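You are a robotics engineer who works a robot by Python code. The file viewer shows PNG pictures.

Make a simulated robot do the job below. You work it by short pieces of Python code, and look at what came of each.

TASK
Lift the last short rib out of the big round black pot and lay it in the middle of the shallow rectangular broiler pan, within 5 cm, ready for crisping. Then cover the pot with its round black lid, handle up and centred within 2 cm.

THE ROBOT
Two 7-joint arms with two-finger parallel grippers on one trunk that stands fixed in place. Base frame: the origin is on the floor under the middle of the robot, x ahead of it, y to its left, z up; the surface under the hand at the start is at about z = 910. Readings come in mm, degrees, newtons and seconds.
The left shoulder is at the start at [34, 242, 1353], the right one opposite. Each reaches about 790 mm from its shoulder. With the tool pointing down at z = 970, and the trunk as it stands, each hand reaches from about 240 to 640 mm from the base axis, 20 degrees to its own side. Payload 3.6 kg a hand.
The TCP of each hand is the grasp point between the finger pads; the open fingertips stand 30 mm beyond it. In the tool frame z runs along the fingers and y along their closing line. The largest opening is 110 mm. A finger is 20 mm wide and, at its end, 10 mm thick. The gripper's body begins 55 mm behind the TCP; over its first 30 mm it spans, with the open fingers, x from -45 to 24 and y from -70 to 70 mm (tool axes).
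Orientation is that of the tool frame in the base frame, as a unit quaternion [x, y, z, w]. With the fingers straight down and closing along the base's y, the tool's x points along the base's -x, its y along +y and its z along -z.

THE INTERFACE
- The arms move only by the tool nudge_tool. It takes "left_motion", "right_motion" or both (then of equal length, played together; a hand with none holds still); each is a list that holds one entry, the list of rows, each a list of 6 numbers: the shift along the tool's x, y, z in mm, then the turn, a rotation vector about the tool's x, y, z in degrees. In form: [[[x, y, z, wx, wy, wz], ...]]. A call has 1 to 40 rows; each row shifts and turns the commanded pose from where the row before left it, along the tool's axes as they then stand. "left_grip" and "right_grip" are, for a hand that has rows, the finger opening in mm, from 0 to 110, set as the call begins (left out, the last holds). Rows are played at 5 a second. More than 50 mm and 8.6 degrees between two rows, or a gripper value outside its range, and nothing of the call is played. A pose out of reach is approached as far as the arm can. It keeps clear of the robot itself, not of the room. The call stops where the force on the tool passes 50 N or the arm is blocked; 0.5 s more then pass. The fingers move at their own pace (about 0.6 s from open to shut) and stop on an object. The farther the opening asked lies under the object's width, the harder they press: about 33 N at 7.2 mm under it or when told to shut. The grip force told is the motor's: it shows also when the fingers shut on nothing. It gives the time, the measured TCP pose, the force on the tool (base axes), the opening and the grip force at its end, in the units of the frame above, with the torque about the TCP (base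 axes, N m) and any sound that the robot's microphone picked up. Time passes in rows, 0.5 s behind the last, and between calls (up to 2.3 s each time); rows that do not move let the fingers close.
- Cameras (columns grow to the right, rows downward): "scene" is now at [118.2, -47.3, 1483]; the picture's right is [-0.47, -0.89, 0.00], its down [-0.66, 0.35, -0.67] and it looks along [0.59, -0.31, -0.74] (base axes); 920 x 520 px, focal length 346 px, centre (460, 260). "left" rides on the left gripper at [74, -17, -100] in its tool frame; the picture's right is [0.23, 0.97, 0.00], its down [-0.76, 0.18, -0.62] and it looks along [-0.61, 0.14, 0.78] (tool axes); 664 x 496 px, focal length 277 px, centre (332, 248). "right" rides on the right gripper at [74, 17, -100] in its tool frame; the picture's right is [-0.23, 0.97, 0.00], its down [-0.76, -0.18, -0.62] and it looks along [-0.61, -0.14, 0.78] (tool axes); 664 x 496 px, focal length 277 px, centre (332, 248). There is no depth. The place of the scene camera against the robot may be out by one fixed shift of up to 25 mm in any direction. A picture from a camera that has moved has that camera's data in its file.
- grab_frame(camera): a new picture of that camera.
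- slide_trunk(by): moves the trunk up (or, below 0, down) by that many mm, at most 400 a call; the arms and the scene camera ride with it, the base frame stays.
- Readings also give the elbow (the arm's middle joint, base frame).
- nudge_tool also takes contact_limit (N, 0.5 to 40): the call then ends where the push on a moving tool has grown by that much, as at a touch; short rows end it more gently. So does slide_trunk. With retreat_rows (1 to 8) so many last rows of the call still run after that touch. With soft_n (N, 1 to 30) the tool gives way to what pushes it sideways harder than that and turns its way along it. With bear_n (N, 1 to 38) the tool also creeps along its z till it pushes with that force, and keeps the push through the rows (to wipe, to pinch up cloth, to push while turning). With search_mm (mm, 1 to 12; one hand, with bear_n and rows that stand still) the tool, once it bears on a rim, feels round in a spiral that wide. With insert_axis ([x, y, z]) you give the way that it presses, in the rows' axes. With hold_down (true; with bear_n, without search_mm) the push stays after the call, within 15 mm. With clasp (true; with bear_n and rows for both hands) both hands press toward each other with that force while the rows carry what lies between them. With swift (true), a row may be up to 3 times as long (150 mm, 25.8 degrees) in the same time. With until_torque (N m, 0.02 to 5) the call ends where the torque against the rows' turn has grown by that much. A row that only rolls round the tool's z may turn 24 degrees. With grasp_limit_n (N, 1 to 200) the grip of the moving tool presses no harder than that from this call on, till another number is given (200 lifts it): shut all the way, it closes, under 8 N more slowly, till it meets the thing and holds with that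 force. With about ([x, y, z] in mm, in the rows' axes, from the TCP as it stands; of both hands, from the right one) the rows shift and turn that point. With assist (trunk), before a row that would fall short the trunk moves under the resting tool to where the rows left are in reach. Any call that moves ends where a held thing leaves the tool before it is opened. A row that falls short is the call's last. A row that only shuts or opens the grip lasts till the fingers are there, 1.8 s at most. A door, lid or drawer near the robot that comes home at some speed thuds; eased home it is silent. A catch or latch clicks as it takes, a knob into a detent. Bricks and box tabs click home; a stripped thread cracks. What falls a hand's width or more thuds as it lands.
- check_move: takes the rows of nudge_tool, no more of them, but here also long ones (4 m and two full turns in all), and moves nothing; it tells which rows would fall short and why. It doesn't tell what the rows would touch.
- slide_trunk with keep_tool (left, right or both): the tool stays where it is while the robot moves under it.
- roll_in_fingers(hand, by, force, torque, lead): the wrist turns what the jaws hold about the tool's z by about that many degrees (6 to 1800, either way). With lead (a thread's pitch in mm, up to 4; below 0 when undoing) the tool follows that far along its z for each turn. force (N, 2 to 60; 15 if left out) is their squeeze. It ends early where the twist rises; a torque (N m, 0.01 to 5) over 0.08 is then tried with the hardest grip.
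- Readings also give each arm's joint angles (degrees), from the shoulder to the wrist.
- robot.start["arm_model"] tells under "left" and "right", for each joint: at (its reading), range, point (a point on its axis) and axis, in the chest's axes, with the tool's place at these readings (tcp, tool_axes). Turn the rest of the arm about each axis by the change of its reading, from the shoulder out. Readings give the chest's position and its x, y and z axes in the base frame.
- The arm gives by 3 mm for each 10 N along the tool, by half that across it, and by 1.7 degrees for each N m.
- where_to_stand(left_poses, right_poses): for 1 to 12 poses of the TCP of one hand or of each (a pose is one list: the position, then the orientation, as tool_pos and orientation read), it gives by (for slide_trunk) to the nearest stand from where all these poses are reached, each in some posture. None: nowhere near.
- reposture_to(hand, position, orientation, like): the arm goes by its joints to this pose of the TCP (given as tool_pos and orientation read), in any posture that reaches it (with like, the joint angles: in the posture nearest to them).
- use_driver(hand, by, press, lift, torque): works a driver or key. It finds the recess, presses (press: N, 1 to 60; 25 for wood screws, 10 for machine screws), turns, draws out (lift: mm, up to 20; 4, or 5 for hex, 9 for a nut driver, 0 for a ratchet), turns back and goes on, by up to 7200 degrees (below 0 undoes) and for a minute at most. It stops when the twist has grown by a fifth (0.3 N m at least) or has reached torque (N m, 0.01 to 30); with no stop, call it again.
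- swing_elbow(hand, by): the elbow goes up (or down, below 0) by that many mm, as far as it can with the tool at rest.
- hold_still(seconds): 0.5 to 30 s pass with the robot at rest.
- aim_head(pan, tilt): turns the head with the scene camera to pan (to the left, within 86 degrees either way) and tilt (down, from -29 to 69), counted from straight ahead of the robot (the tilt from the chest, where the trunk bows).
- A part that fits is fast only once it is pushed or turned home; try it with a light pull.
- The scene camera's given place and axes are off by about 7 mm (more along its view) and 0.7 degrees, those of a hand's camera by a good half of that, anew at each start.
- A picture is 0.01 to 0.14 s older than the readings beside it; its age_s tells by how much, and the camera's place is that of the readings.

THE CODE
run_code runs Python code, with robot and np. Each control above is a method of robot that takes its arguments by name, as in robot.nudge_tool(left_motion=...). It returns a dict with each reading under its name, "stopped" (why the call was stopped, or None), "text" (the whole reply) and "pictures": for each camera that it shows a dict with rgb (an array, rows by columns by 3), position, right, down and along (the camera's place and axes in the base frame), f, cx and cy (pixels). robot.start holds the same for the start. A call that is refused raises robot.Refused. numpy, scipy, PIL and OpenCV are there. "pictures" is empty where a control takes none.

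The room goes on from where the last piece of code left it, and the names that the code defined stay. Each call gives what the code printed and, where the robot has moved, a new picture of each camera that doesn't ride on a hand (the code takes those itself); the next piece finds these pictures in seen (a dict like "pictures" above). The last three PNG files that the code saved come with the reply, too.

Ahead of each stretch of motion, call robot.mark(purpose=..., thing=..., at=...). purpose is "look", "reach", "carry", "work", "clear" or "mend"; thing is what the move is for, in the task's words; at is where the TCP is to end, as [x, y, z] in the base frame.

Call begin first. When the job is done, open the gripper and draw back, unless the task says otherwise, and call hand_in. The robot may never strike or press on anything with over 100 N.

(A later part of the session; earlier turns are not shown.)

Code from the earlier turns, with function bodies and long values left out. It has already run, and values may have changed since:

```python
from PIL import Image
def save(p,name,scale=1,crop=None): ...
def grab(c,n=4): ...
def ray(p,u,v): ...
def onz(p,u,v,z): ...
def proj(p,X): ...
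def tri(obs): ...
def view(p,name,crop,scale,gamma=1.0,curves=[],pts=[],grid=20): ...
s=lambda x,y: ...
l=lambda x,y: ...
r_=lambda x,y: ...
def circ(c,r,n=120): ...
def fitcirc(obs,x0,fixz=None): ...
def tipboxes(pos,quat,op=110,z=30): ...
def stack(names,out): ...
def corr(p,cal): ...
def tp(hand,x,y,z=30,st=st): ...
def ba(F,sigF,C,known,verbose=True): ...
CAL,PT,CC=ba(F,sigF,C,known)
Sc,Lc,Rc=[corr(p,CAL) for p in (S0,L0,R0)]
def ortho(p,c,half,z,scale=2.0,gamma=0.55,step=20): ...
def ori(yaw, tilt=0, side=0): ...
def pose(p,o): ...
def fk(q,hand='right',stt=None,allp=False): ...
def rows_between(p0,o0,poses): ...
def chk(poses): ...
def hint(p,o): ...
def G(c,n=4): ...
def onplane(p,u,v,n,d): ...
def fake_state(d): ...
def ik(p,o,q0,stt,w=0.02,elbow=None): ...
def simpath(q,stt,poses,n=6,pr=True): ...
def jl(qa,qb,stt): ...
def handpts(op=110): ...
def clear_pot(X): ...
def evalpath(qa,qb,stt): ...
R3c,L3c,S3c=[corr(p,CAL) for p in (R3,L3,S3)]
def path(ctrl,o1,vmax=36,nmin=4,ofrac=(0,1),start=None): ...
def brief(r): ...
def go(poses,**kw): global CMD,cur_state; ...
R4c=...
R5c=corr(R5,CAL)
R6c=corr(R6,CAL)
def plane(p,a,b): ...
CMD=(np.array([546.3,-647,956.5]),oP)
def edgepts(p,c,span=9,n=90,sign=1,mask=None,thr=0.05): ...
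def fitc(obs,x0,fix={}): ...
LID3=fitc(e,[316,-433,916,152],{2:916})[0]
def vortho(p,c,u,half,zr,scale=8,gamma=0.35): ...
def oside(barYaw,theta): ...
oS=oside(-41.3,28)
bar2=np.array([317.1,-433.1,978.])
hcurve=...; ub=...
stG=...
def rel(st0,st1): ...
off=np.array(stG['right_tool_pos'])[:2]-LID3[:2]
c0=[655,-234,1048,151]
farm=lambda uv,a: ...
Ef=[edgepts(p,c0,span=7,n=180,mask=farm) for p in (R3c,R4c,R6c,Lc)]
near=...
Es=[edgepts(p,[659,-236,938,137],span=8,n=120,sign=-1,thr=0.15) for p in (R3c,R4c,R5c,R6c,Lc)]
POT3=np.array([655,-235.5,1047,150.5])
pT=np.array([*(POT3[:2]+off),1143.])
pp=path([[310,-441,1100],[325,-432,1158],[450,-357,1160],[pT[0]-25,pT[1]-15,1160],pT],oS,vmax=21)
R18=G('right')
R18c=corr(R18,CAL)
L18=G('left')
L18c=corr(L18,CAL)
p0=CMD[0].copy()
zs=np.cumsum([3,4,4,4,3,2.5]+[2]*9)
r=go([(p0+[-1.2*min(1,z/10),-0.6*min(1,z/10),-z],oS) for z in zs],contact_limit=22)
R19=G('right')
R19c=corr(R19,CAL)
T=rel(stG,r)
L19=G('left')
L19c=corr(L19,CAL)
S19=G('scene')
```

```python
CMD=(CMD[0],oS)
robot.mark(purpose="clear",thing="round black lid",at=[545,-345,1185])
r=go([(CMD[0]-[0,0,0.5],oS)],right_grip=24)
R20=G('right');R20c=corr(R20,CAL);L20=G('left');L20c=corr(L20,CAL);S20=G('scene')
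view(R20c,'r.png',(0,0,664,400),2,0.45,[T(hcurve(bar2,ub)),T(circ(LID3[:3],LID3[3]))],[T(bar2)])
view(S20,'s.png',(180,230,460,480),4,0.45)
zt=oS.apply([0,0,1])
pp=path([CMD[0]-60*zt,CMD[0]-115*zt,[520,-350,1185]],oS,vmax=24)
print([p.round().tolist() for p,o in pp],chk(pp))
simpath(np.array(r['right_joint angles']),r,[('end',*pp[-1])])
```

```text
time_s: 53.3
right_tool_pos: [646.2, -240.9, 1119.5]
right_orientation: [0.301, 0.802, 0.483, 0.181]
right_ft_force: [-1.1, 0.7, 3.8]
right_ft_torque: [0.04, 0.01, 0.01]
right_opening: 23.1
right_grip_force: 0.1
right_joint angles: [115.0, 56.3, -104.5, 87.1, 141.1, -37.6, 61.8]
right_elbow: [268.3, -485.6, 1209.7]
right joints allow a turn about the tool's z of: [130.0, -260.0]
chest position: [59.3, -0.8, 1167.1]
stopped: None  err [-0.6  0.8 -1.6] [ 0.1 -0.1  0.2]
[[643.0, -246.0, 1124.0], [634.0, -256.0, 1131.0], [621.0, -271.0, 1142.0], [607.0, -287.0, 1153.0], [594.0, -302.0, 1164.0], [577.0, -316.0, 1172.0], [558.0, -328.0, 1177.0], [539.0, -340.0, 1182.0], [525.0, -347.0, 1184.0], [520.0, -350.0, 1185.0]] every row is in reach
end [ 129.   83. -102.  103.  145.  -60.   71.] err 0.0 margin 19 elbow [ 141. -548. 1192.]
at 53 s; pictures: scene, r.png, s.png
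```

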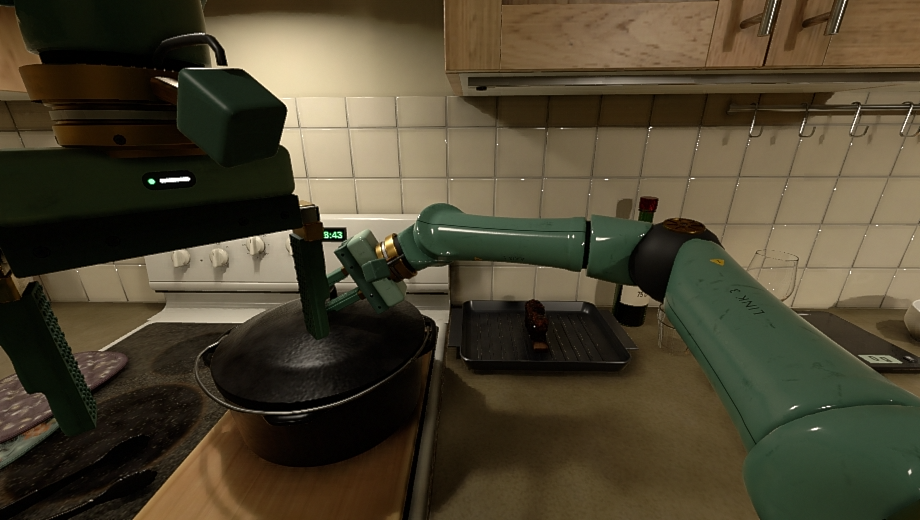

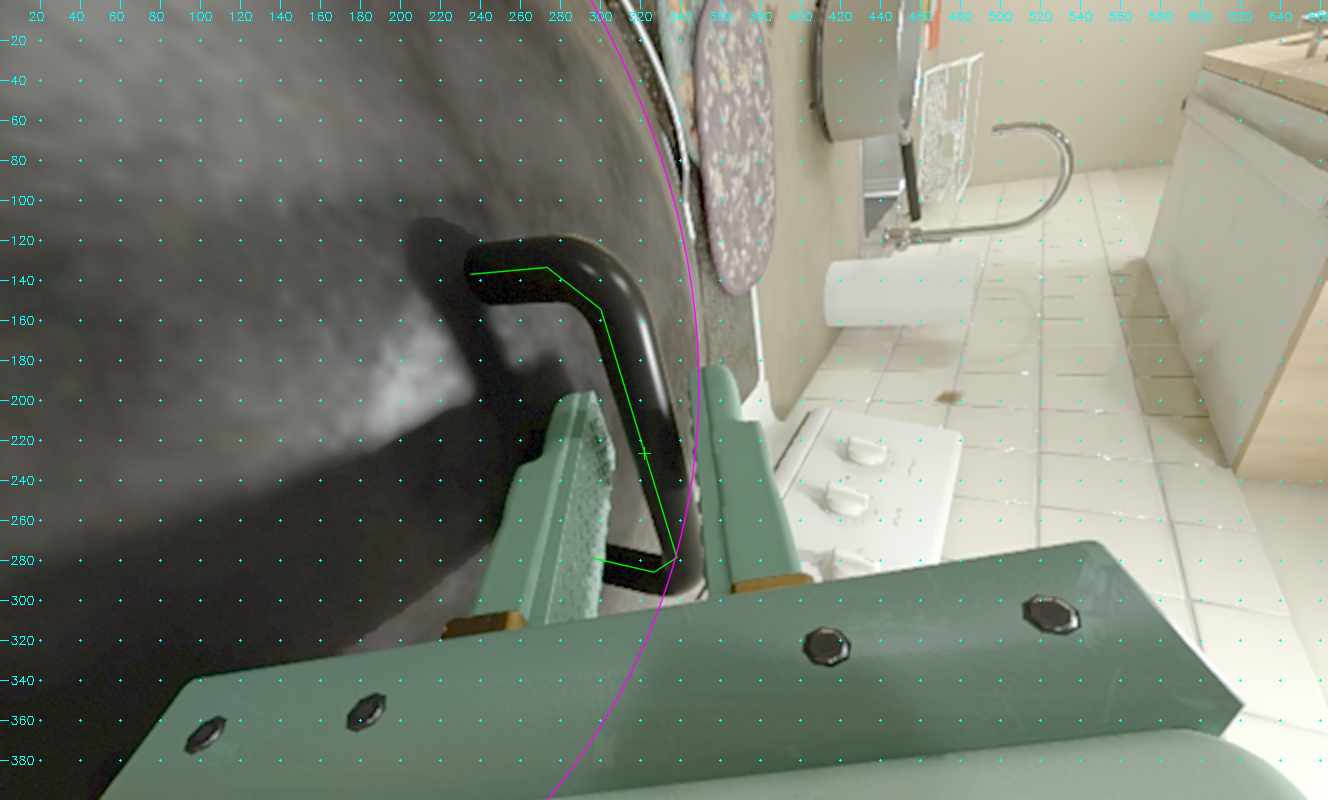

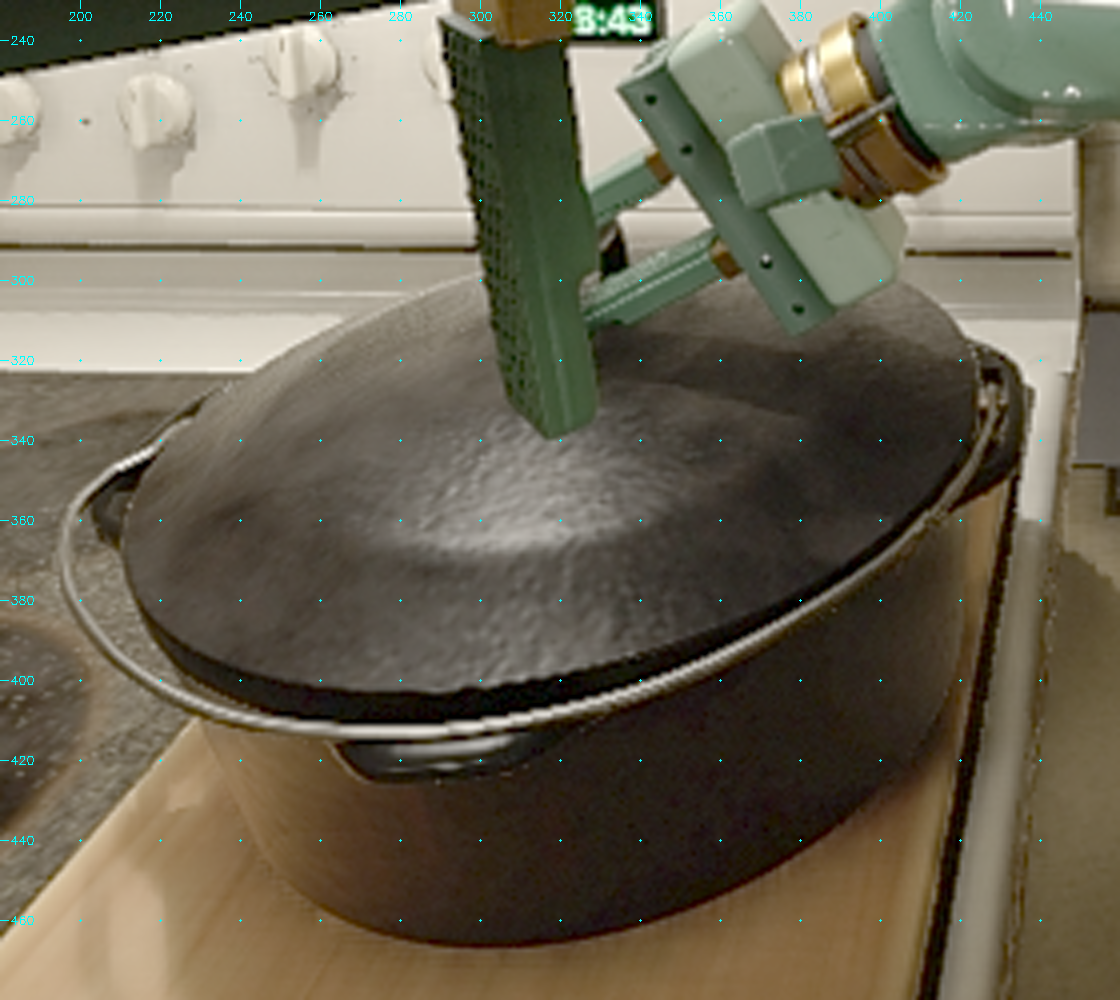

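```python
p0=CMD[0].copy()
pp=[(p0+[0,0,2.5]-zt*d,oS) for d in (2,8,18,31,48,68,88)]
r=go(pp)
if not r['stopped']:
    pp=path([CMD[0]-30*zt,[500,-370,1190]],oS,vmax=28)
    robot.mark(purpose="clear",thing="round black lid",at=[500,-370,1190])
    r=go(pp,right_grip=90)
R21=G('right');R21c=corr(R21,CAL);L21=G('left');L21c=corr(L21,CAL);S21=G('scene');S21c=corr(S21,CAL)
c1=[654,-235,1052,152]
for p in (R21c,L21c):
    print('lid',fitc(edgepts(p,c1,span=7,n=180),c1,{2:1052,3:152}))
view(R21c,'r.png',(0,0,664,400),2,0.45,[circ(POT3[:3],POT3[3]),hcurve(np.array([655,-235.5,1114.5]),ub)])
view(S21c,'s.png',(170,230,720,490),2.5,0.5,[circ([549,-655,914],50)])
Image.fromarray(np.hstack([ortho(S21c,(549,-650),230,z,1.5,step=50) for z in (915,932)])).save('o.png')
```

```text
time_s: 55.2
right_tool_pos: [595.2, -299.5, 1163.0]
right_orientation: [0.3, 0.802, 0.482, 0.183]
right_ft_force: [-0.3, -0.1, 0.2]
right_ft_torque: [-0.02, 0.03, 0.02]
right_opening: 23.8
right_grip_force: 0.0
right_joint angles: [121.3, 68.2, -102.5, 93.5, 143.4, -48.9, 66.0]
right_elbow: [212.2, -519.0, 1213.3]
right joints allow a turn about the tool's z of: [120.0, -250.0]
chest position: [59.8, -1.0, 1167.0]
stopped: None  err [-0.3  0.6 -1.9] [-0.1 -0.3  0.1]
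time_s: 57.0
right_tool_pos: [500.2, -370.3, 1188.8]
right_orientation: [0.3, 0.802, 0.483, 0.182]
right_ft_force: [1.3, 0.0, -0.3]
right_ft_torque: [0.0, 0.02, 0.02]
right_opening: 90.4
right_grip_force: 0.1
right_joint angles: [126.7, 87.1, -97.3, 104.1, 147.3, -65.0, 71.5]
right_elbow: [121.3, -549.1, 1181.9]
right joints allow a turn about the tool's z of: [100.0, -240.0]
chest position: [59.7, -1.0, 1167.0]
stopped: None  err [ 0.2 -0.3 -1.2] [ 0.  -0.2  0.2]
lid (array([ 653.39787785, -234.37962174, 1052.        ,  152.        ]), 67, np.float64(1.53))
lid (array([ 652.63981213, -233.91688667, 1052.        ,  152.        ]), 81, np.float64(1.15))
at 57 s; pictures: scene, r.png, s.png, o.png
```

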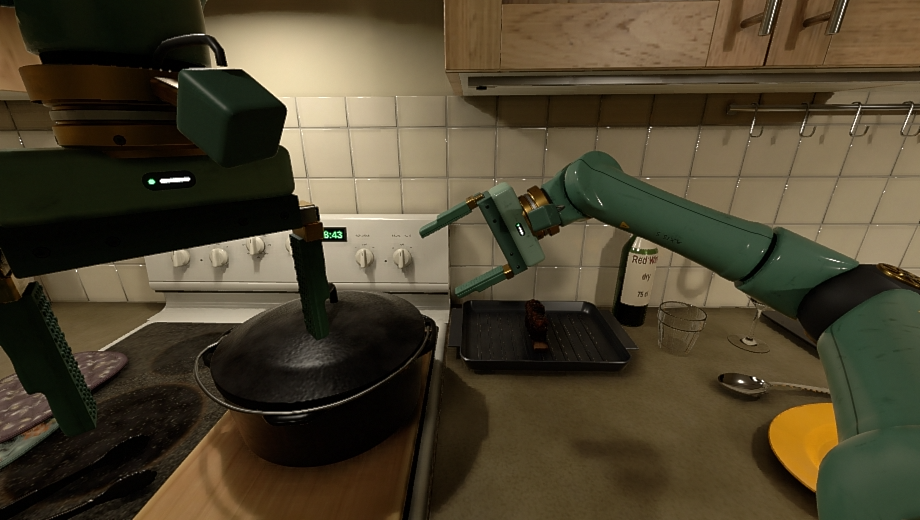

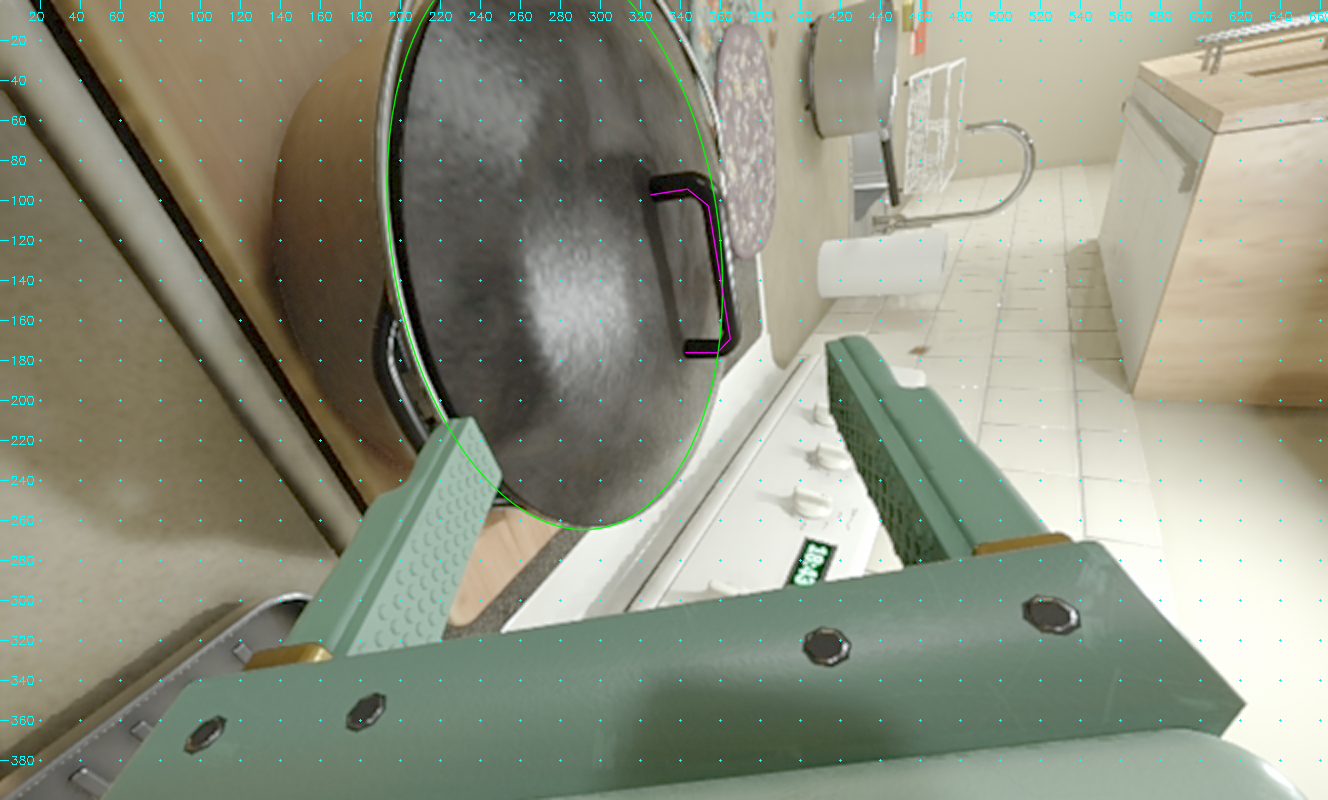

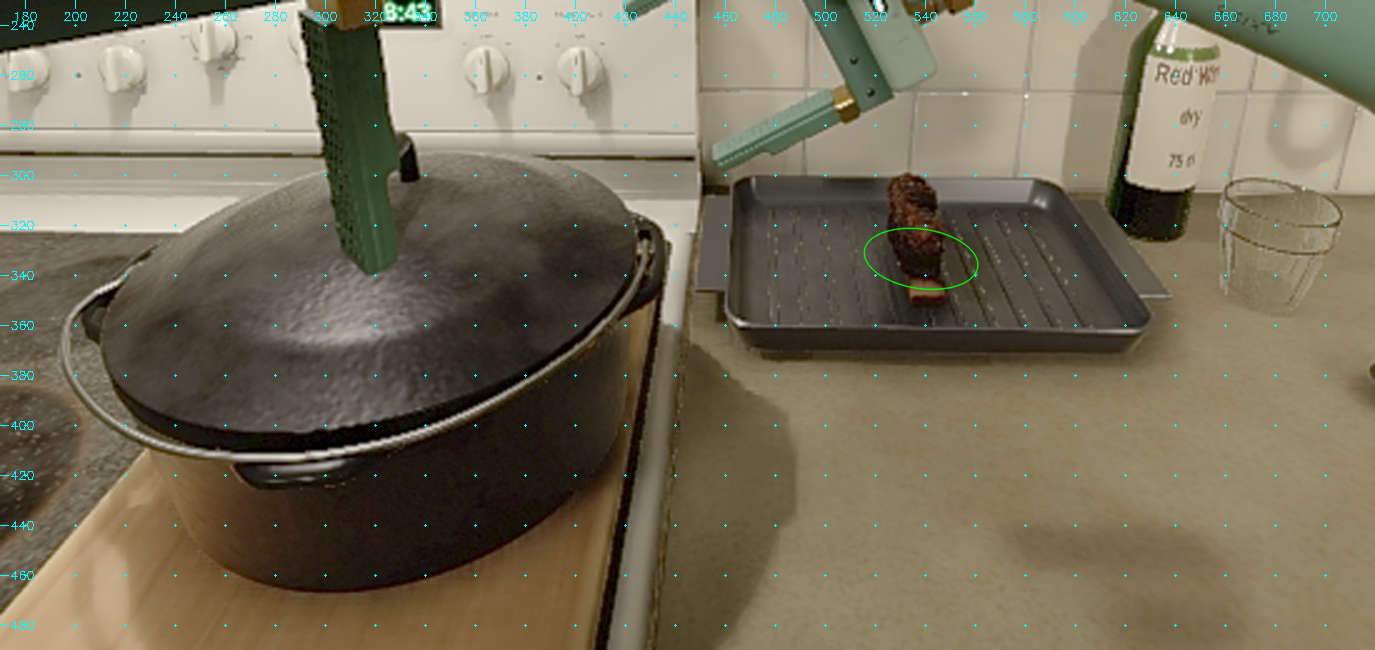

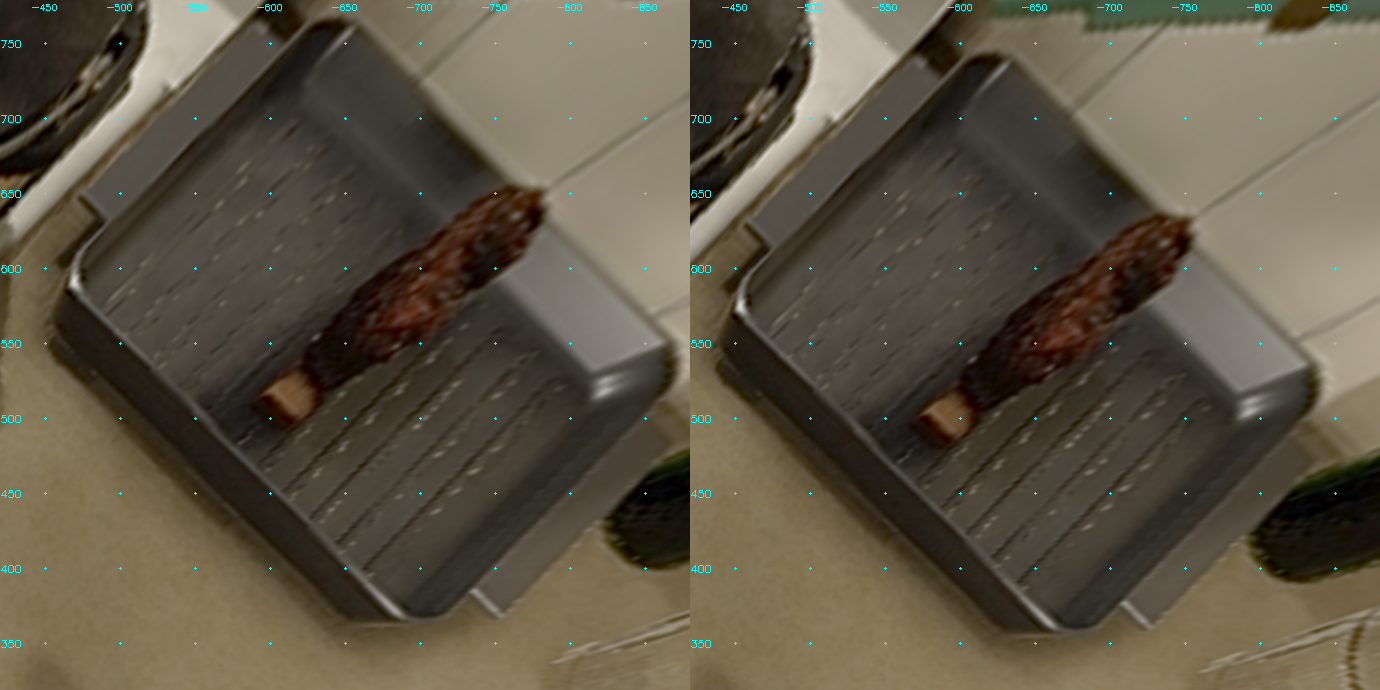

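Request:
hand_in()

```text
Handed in.
```

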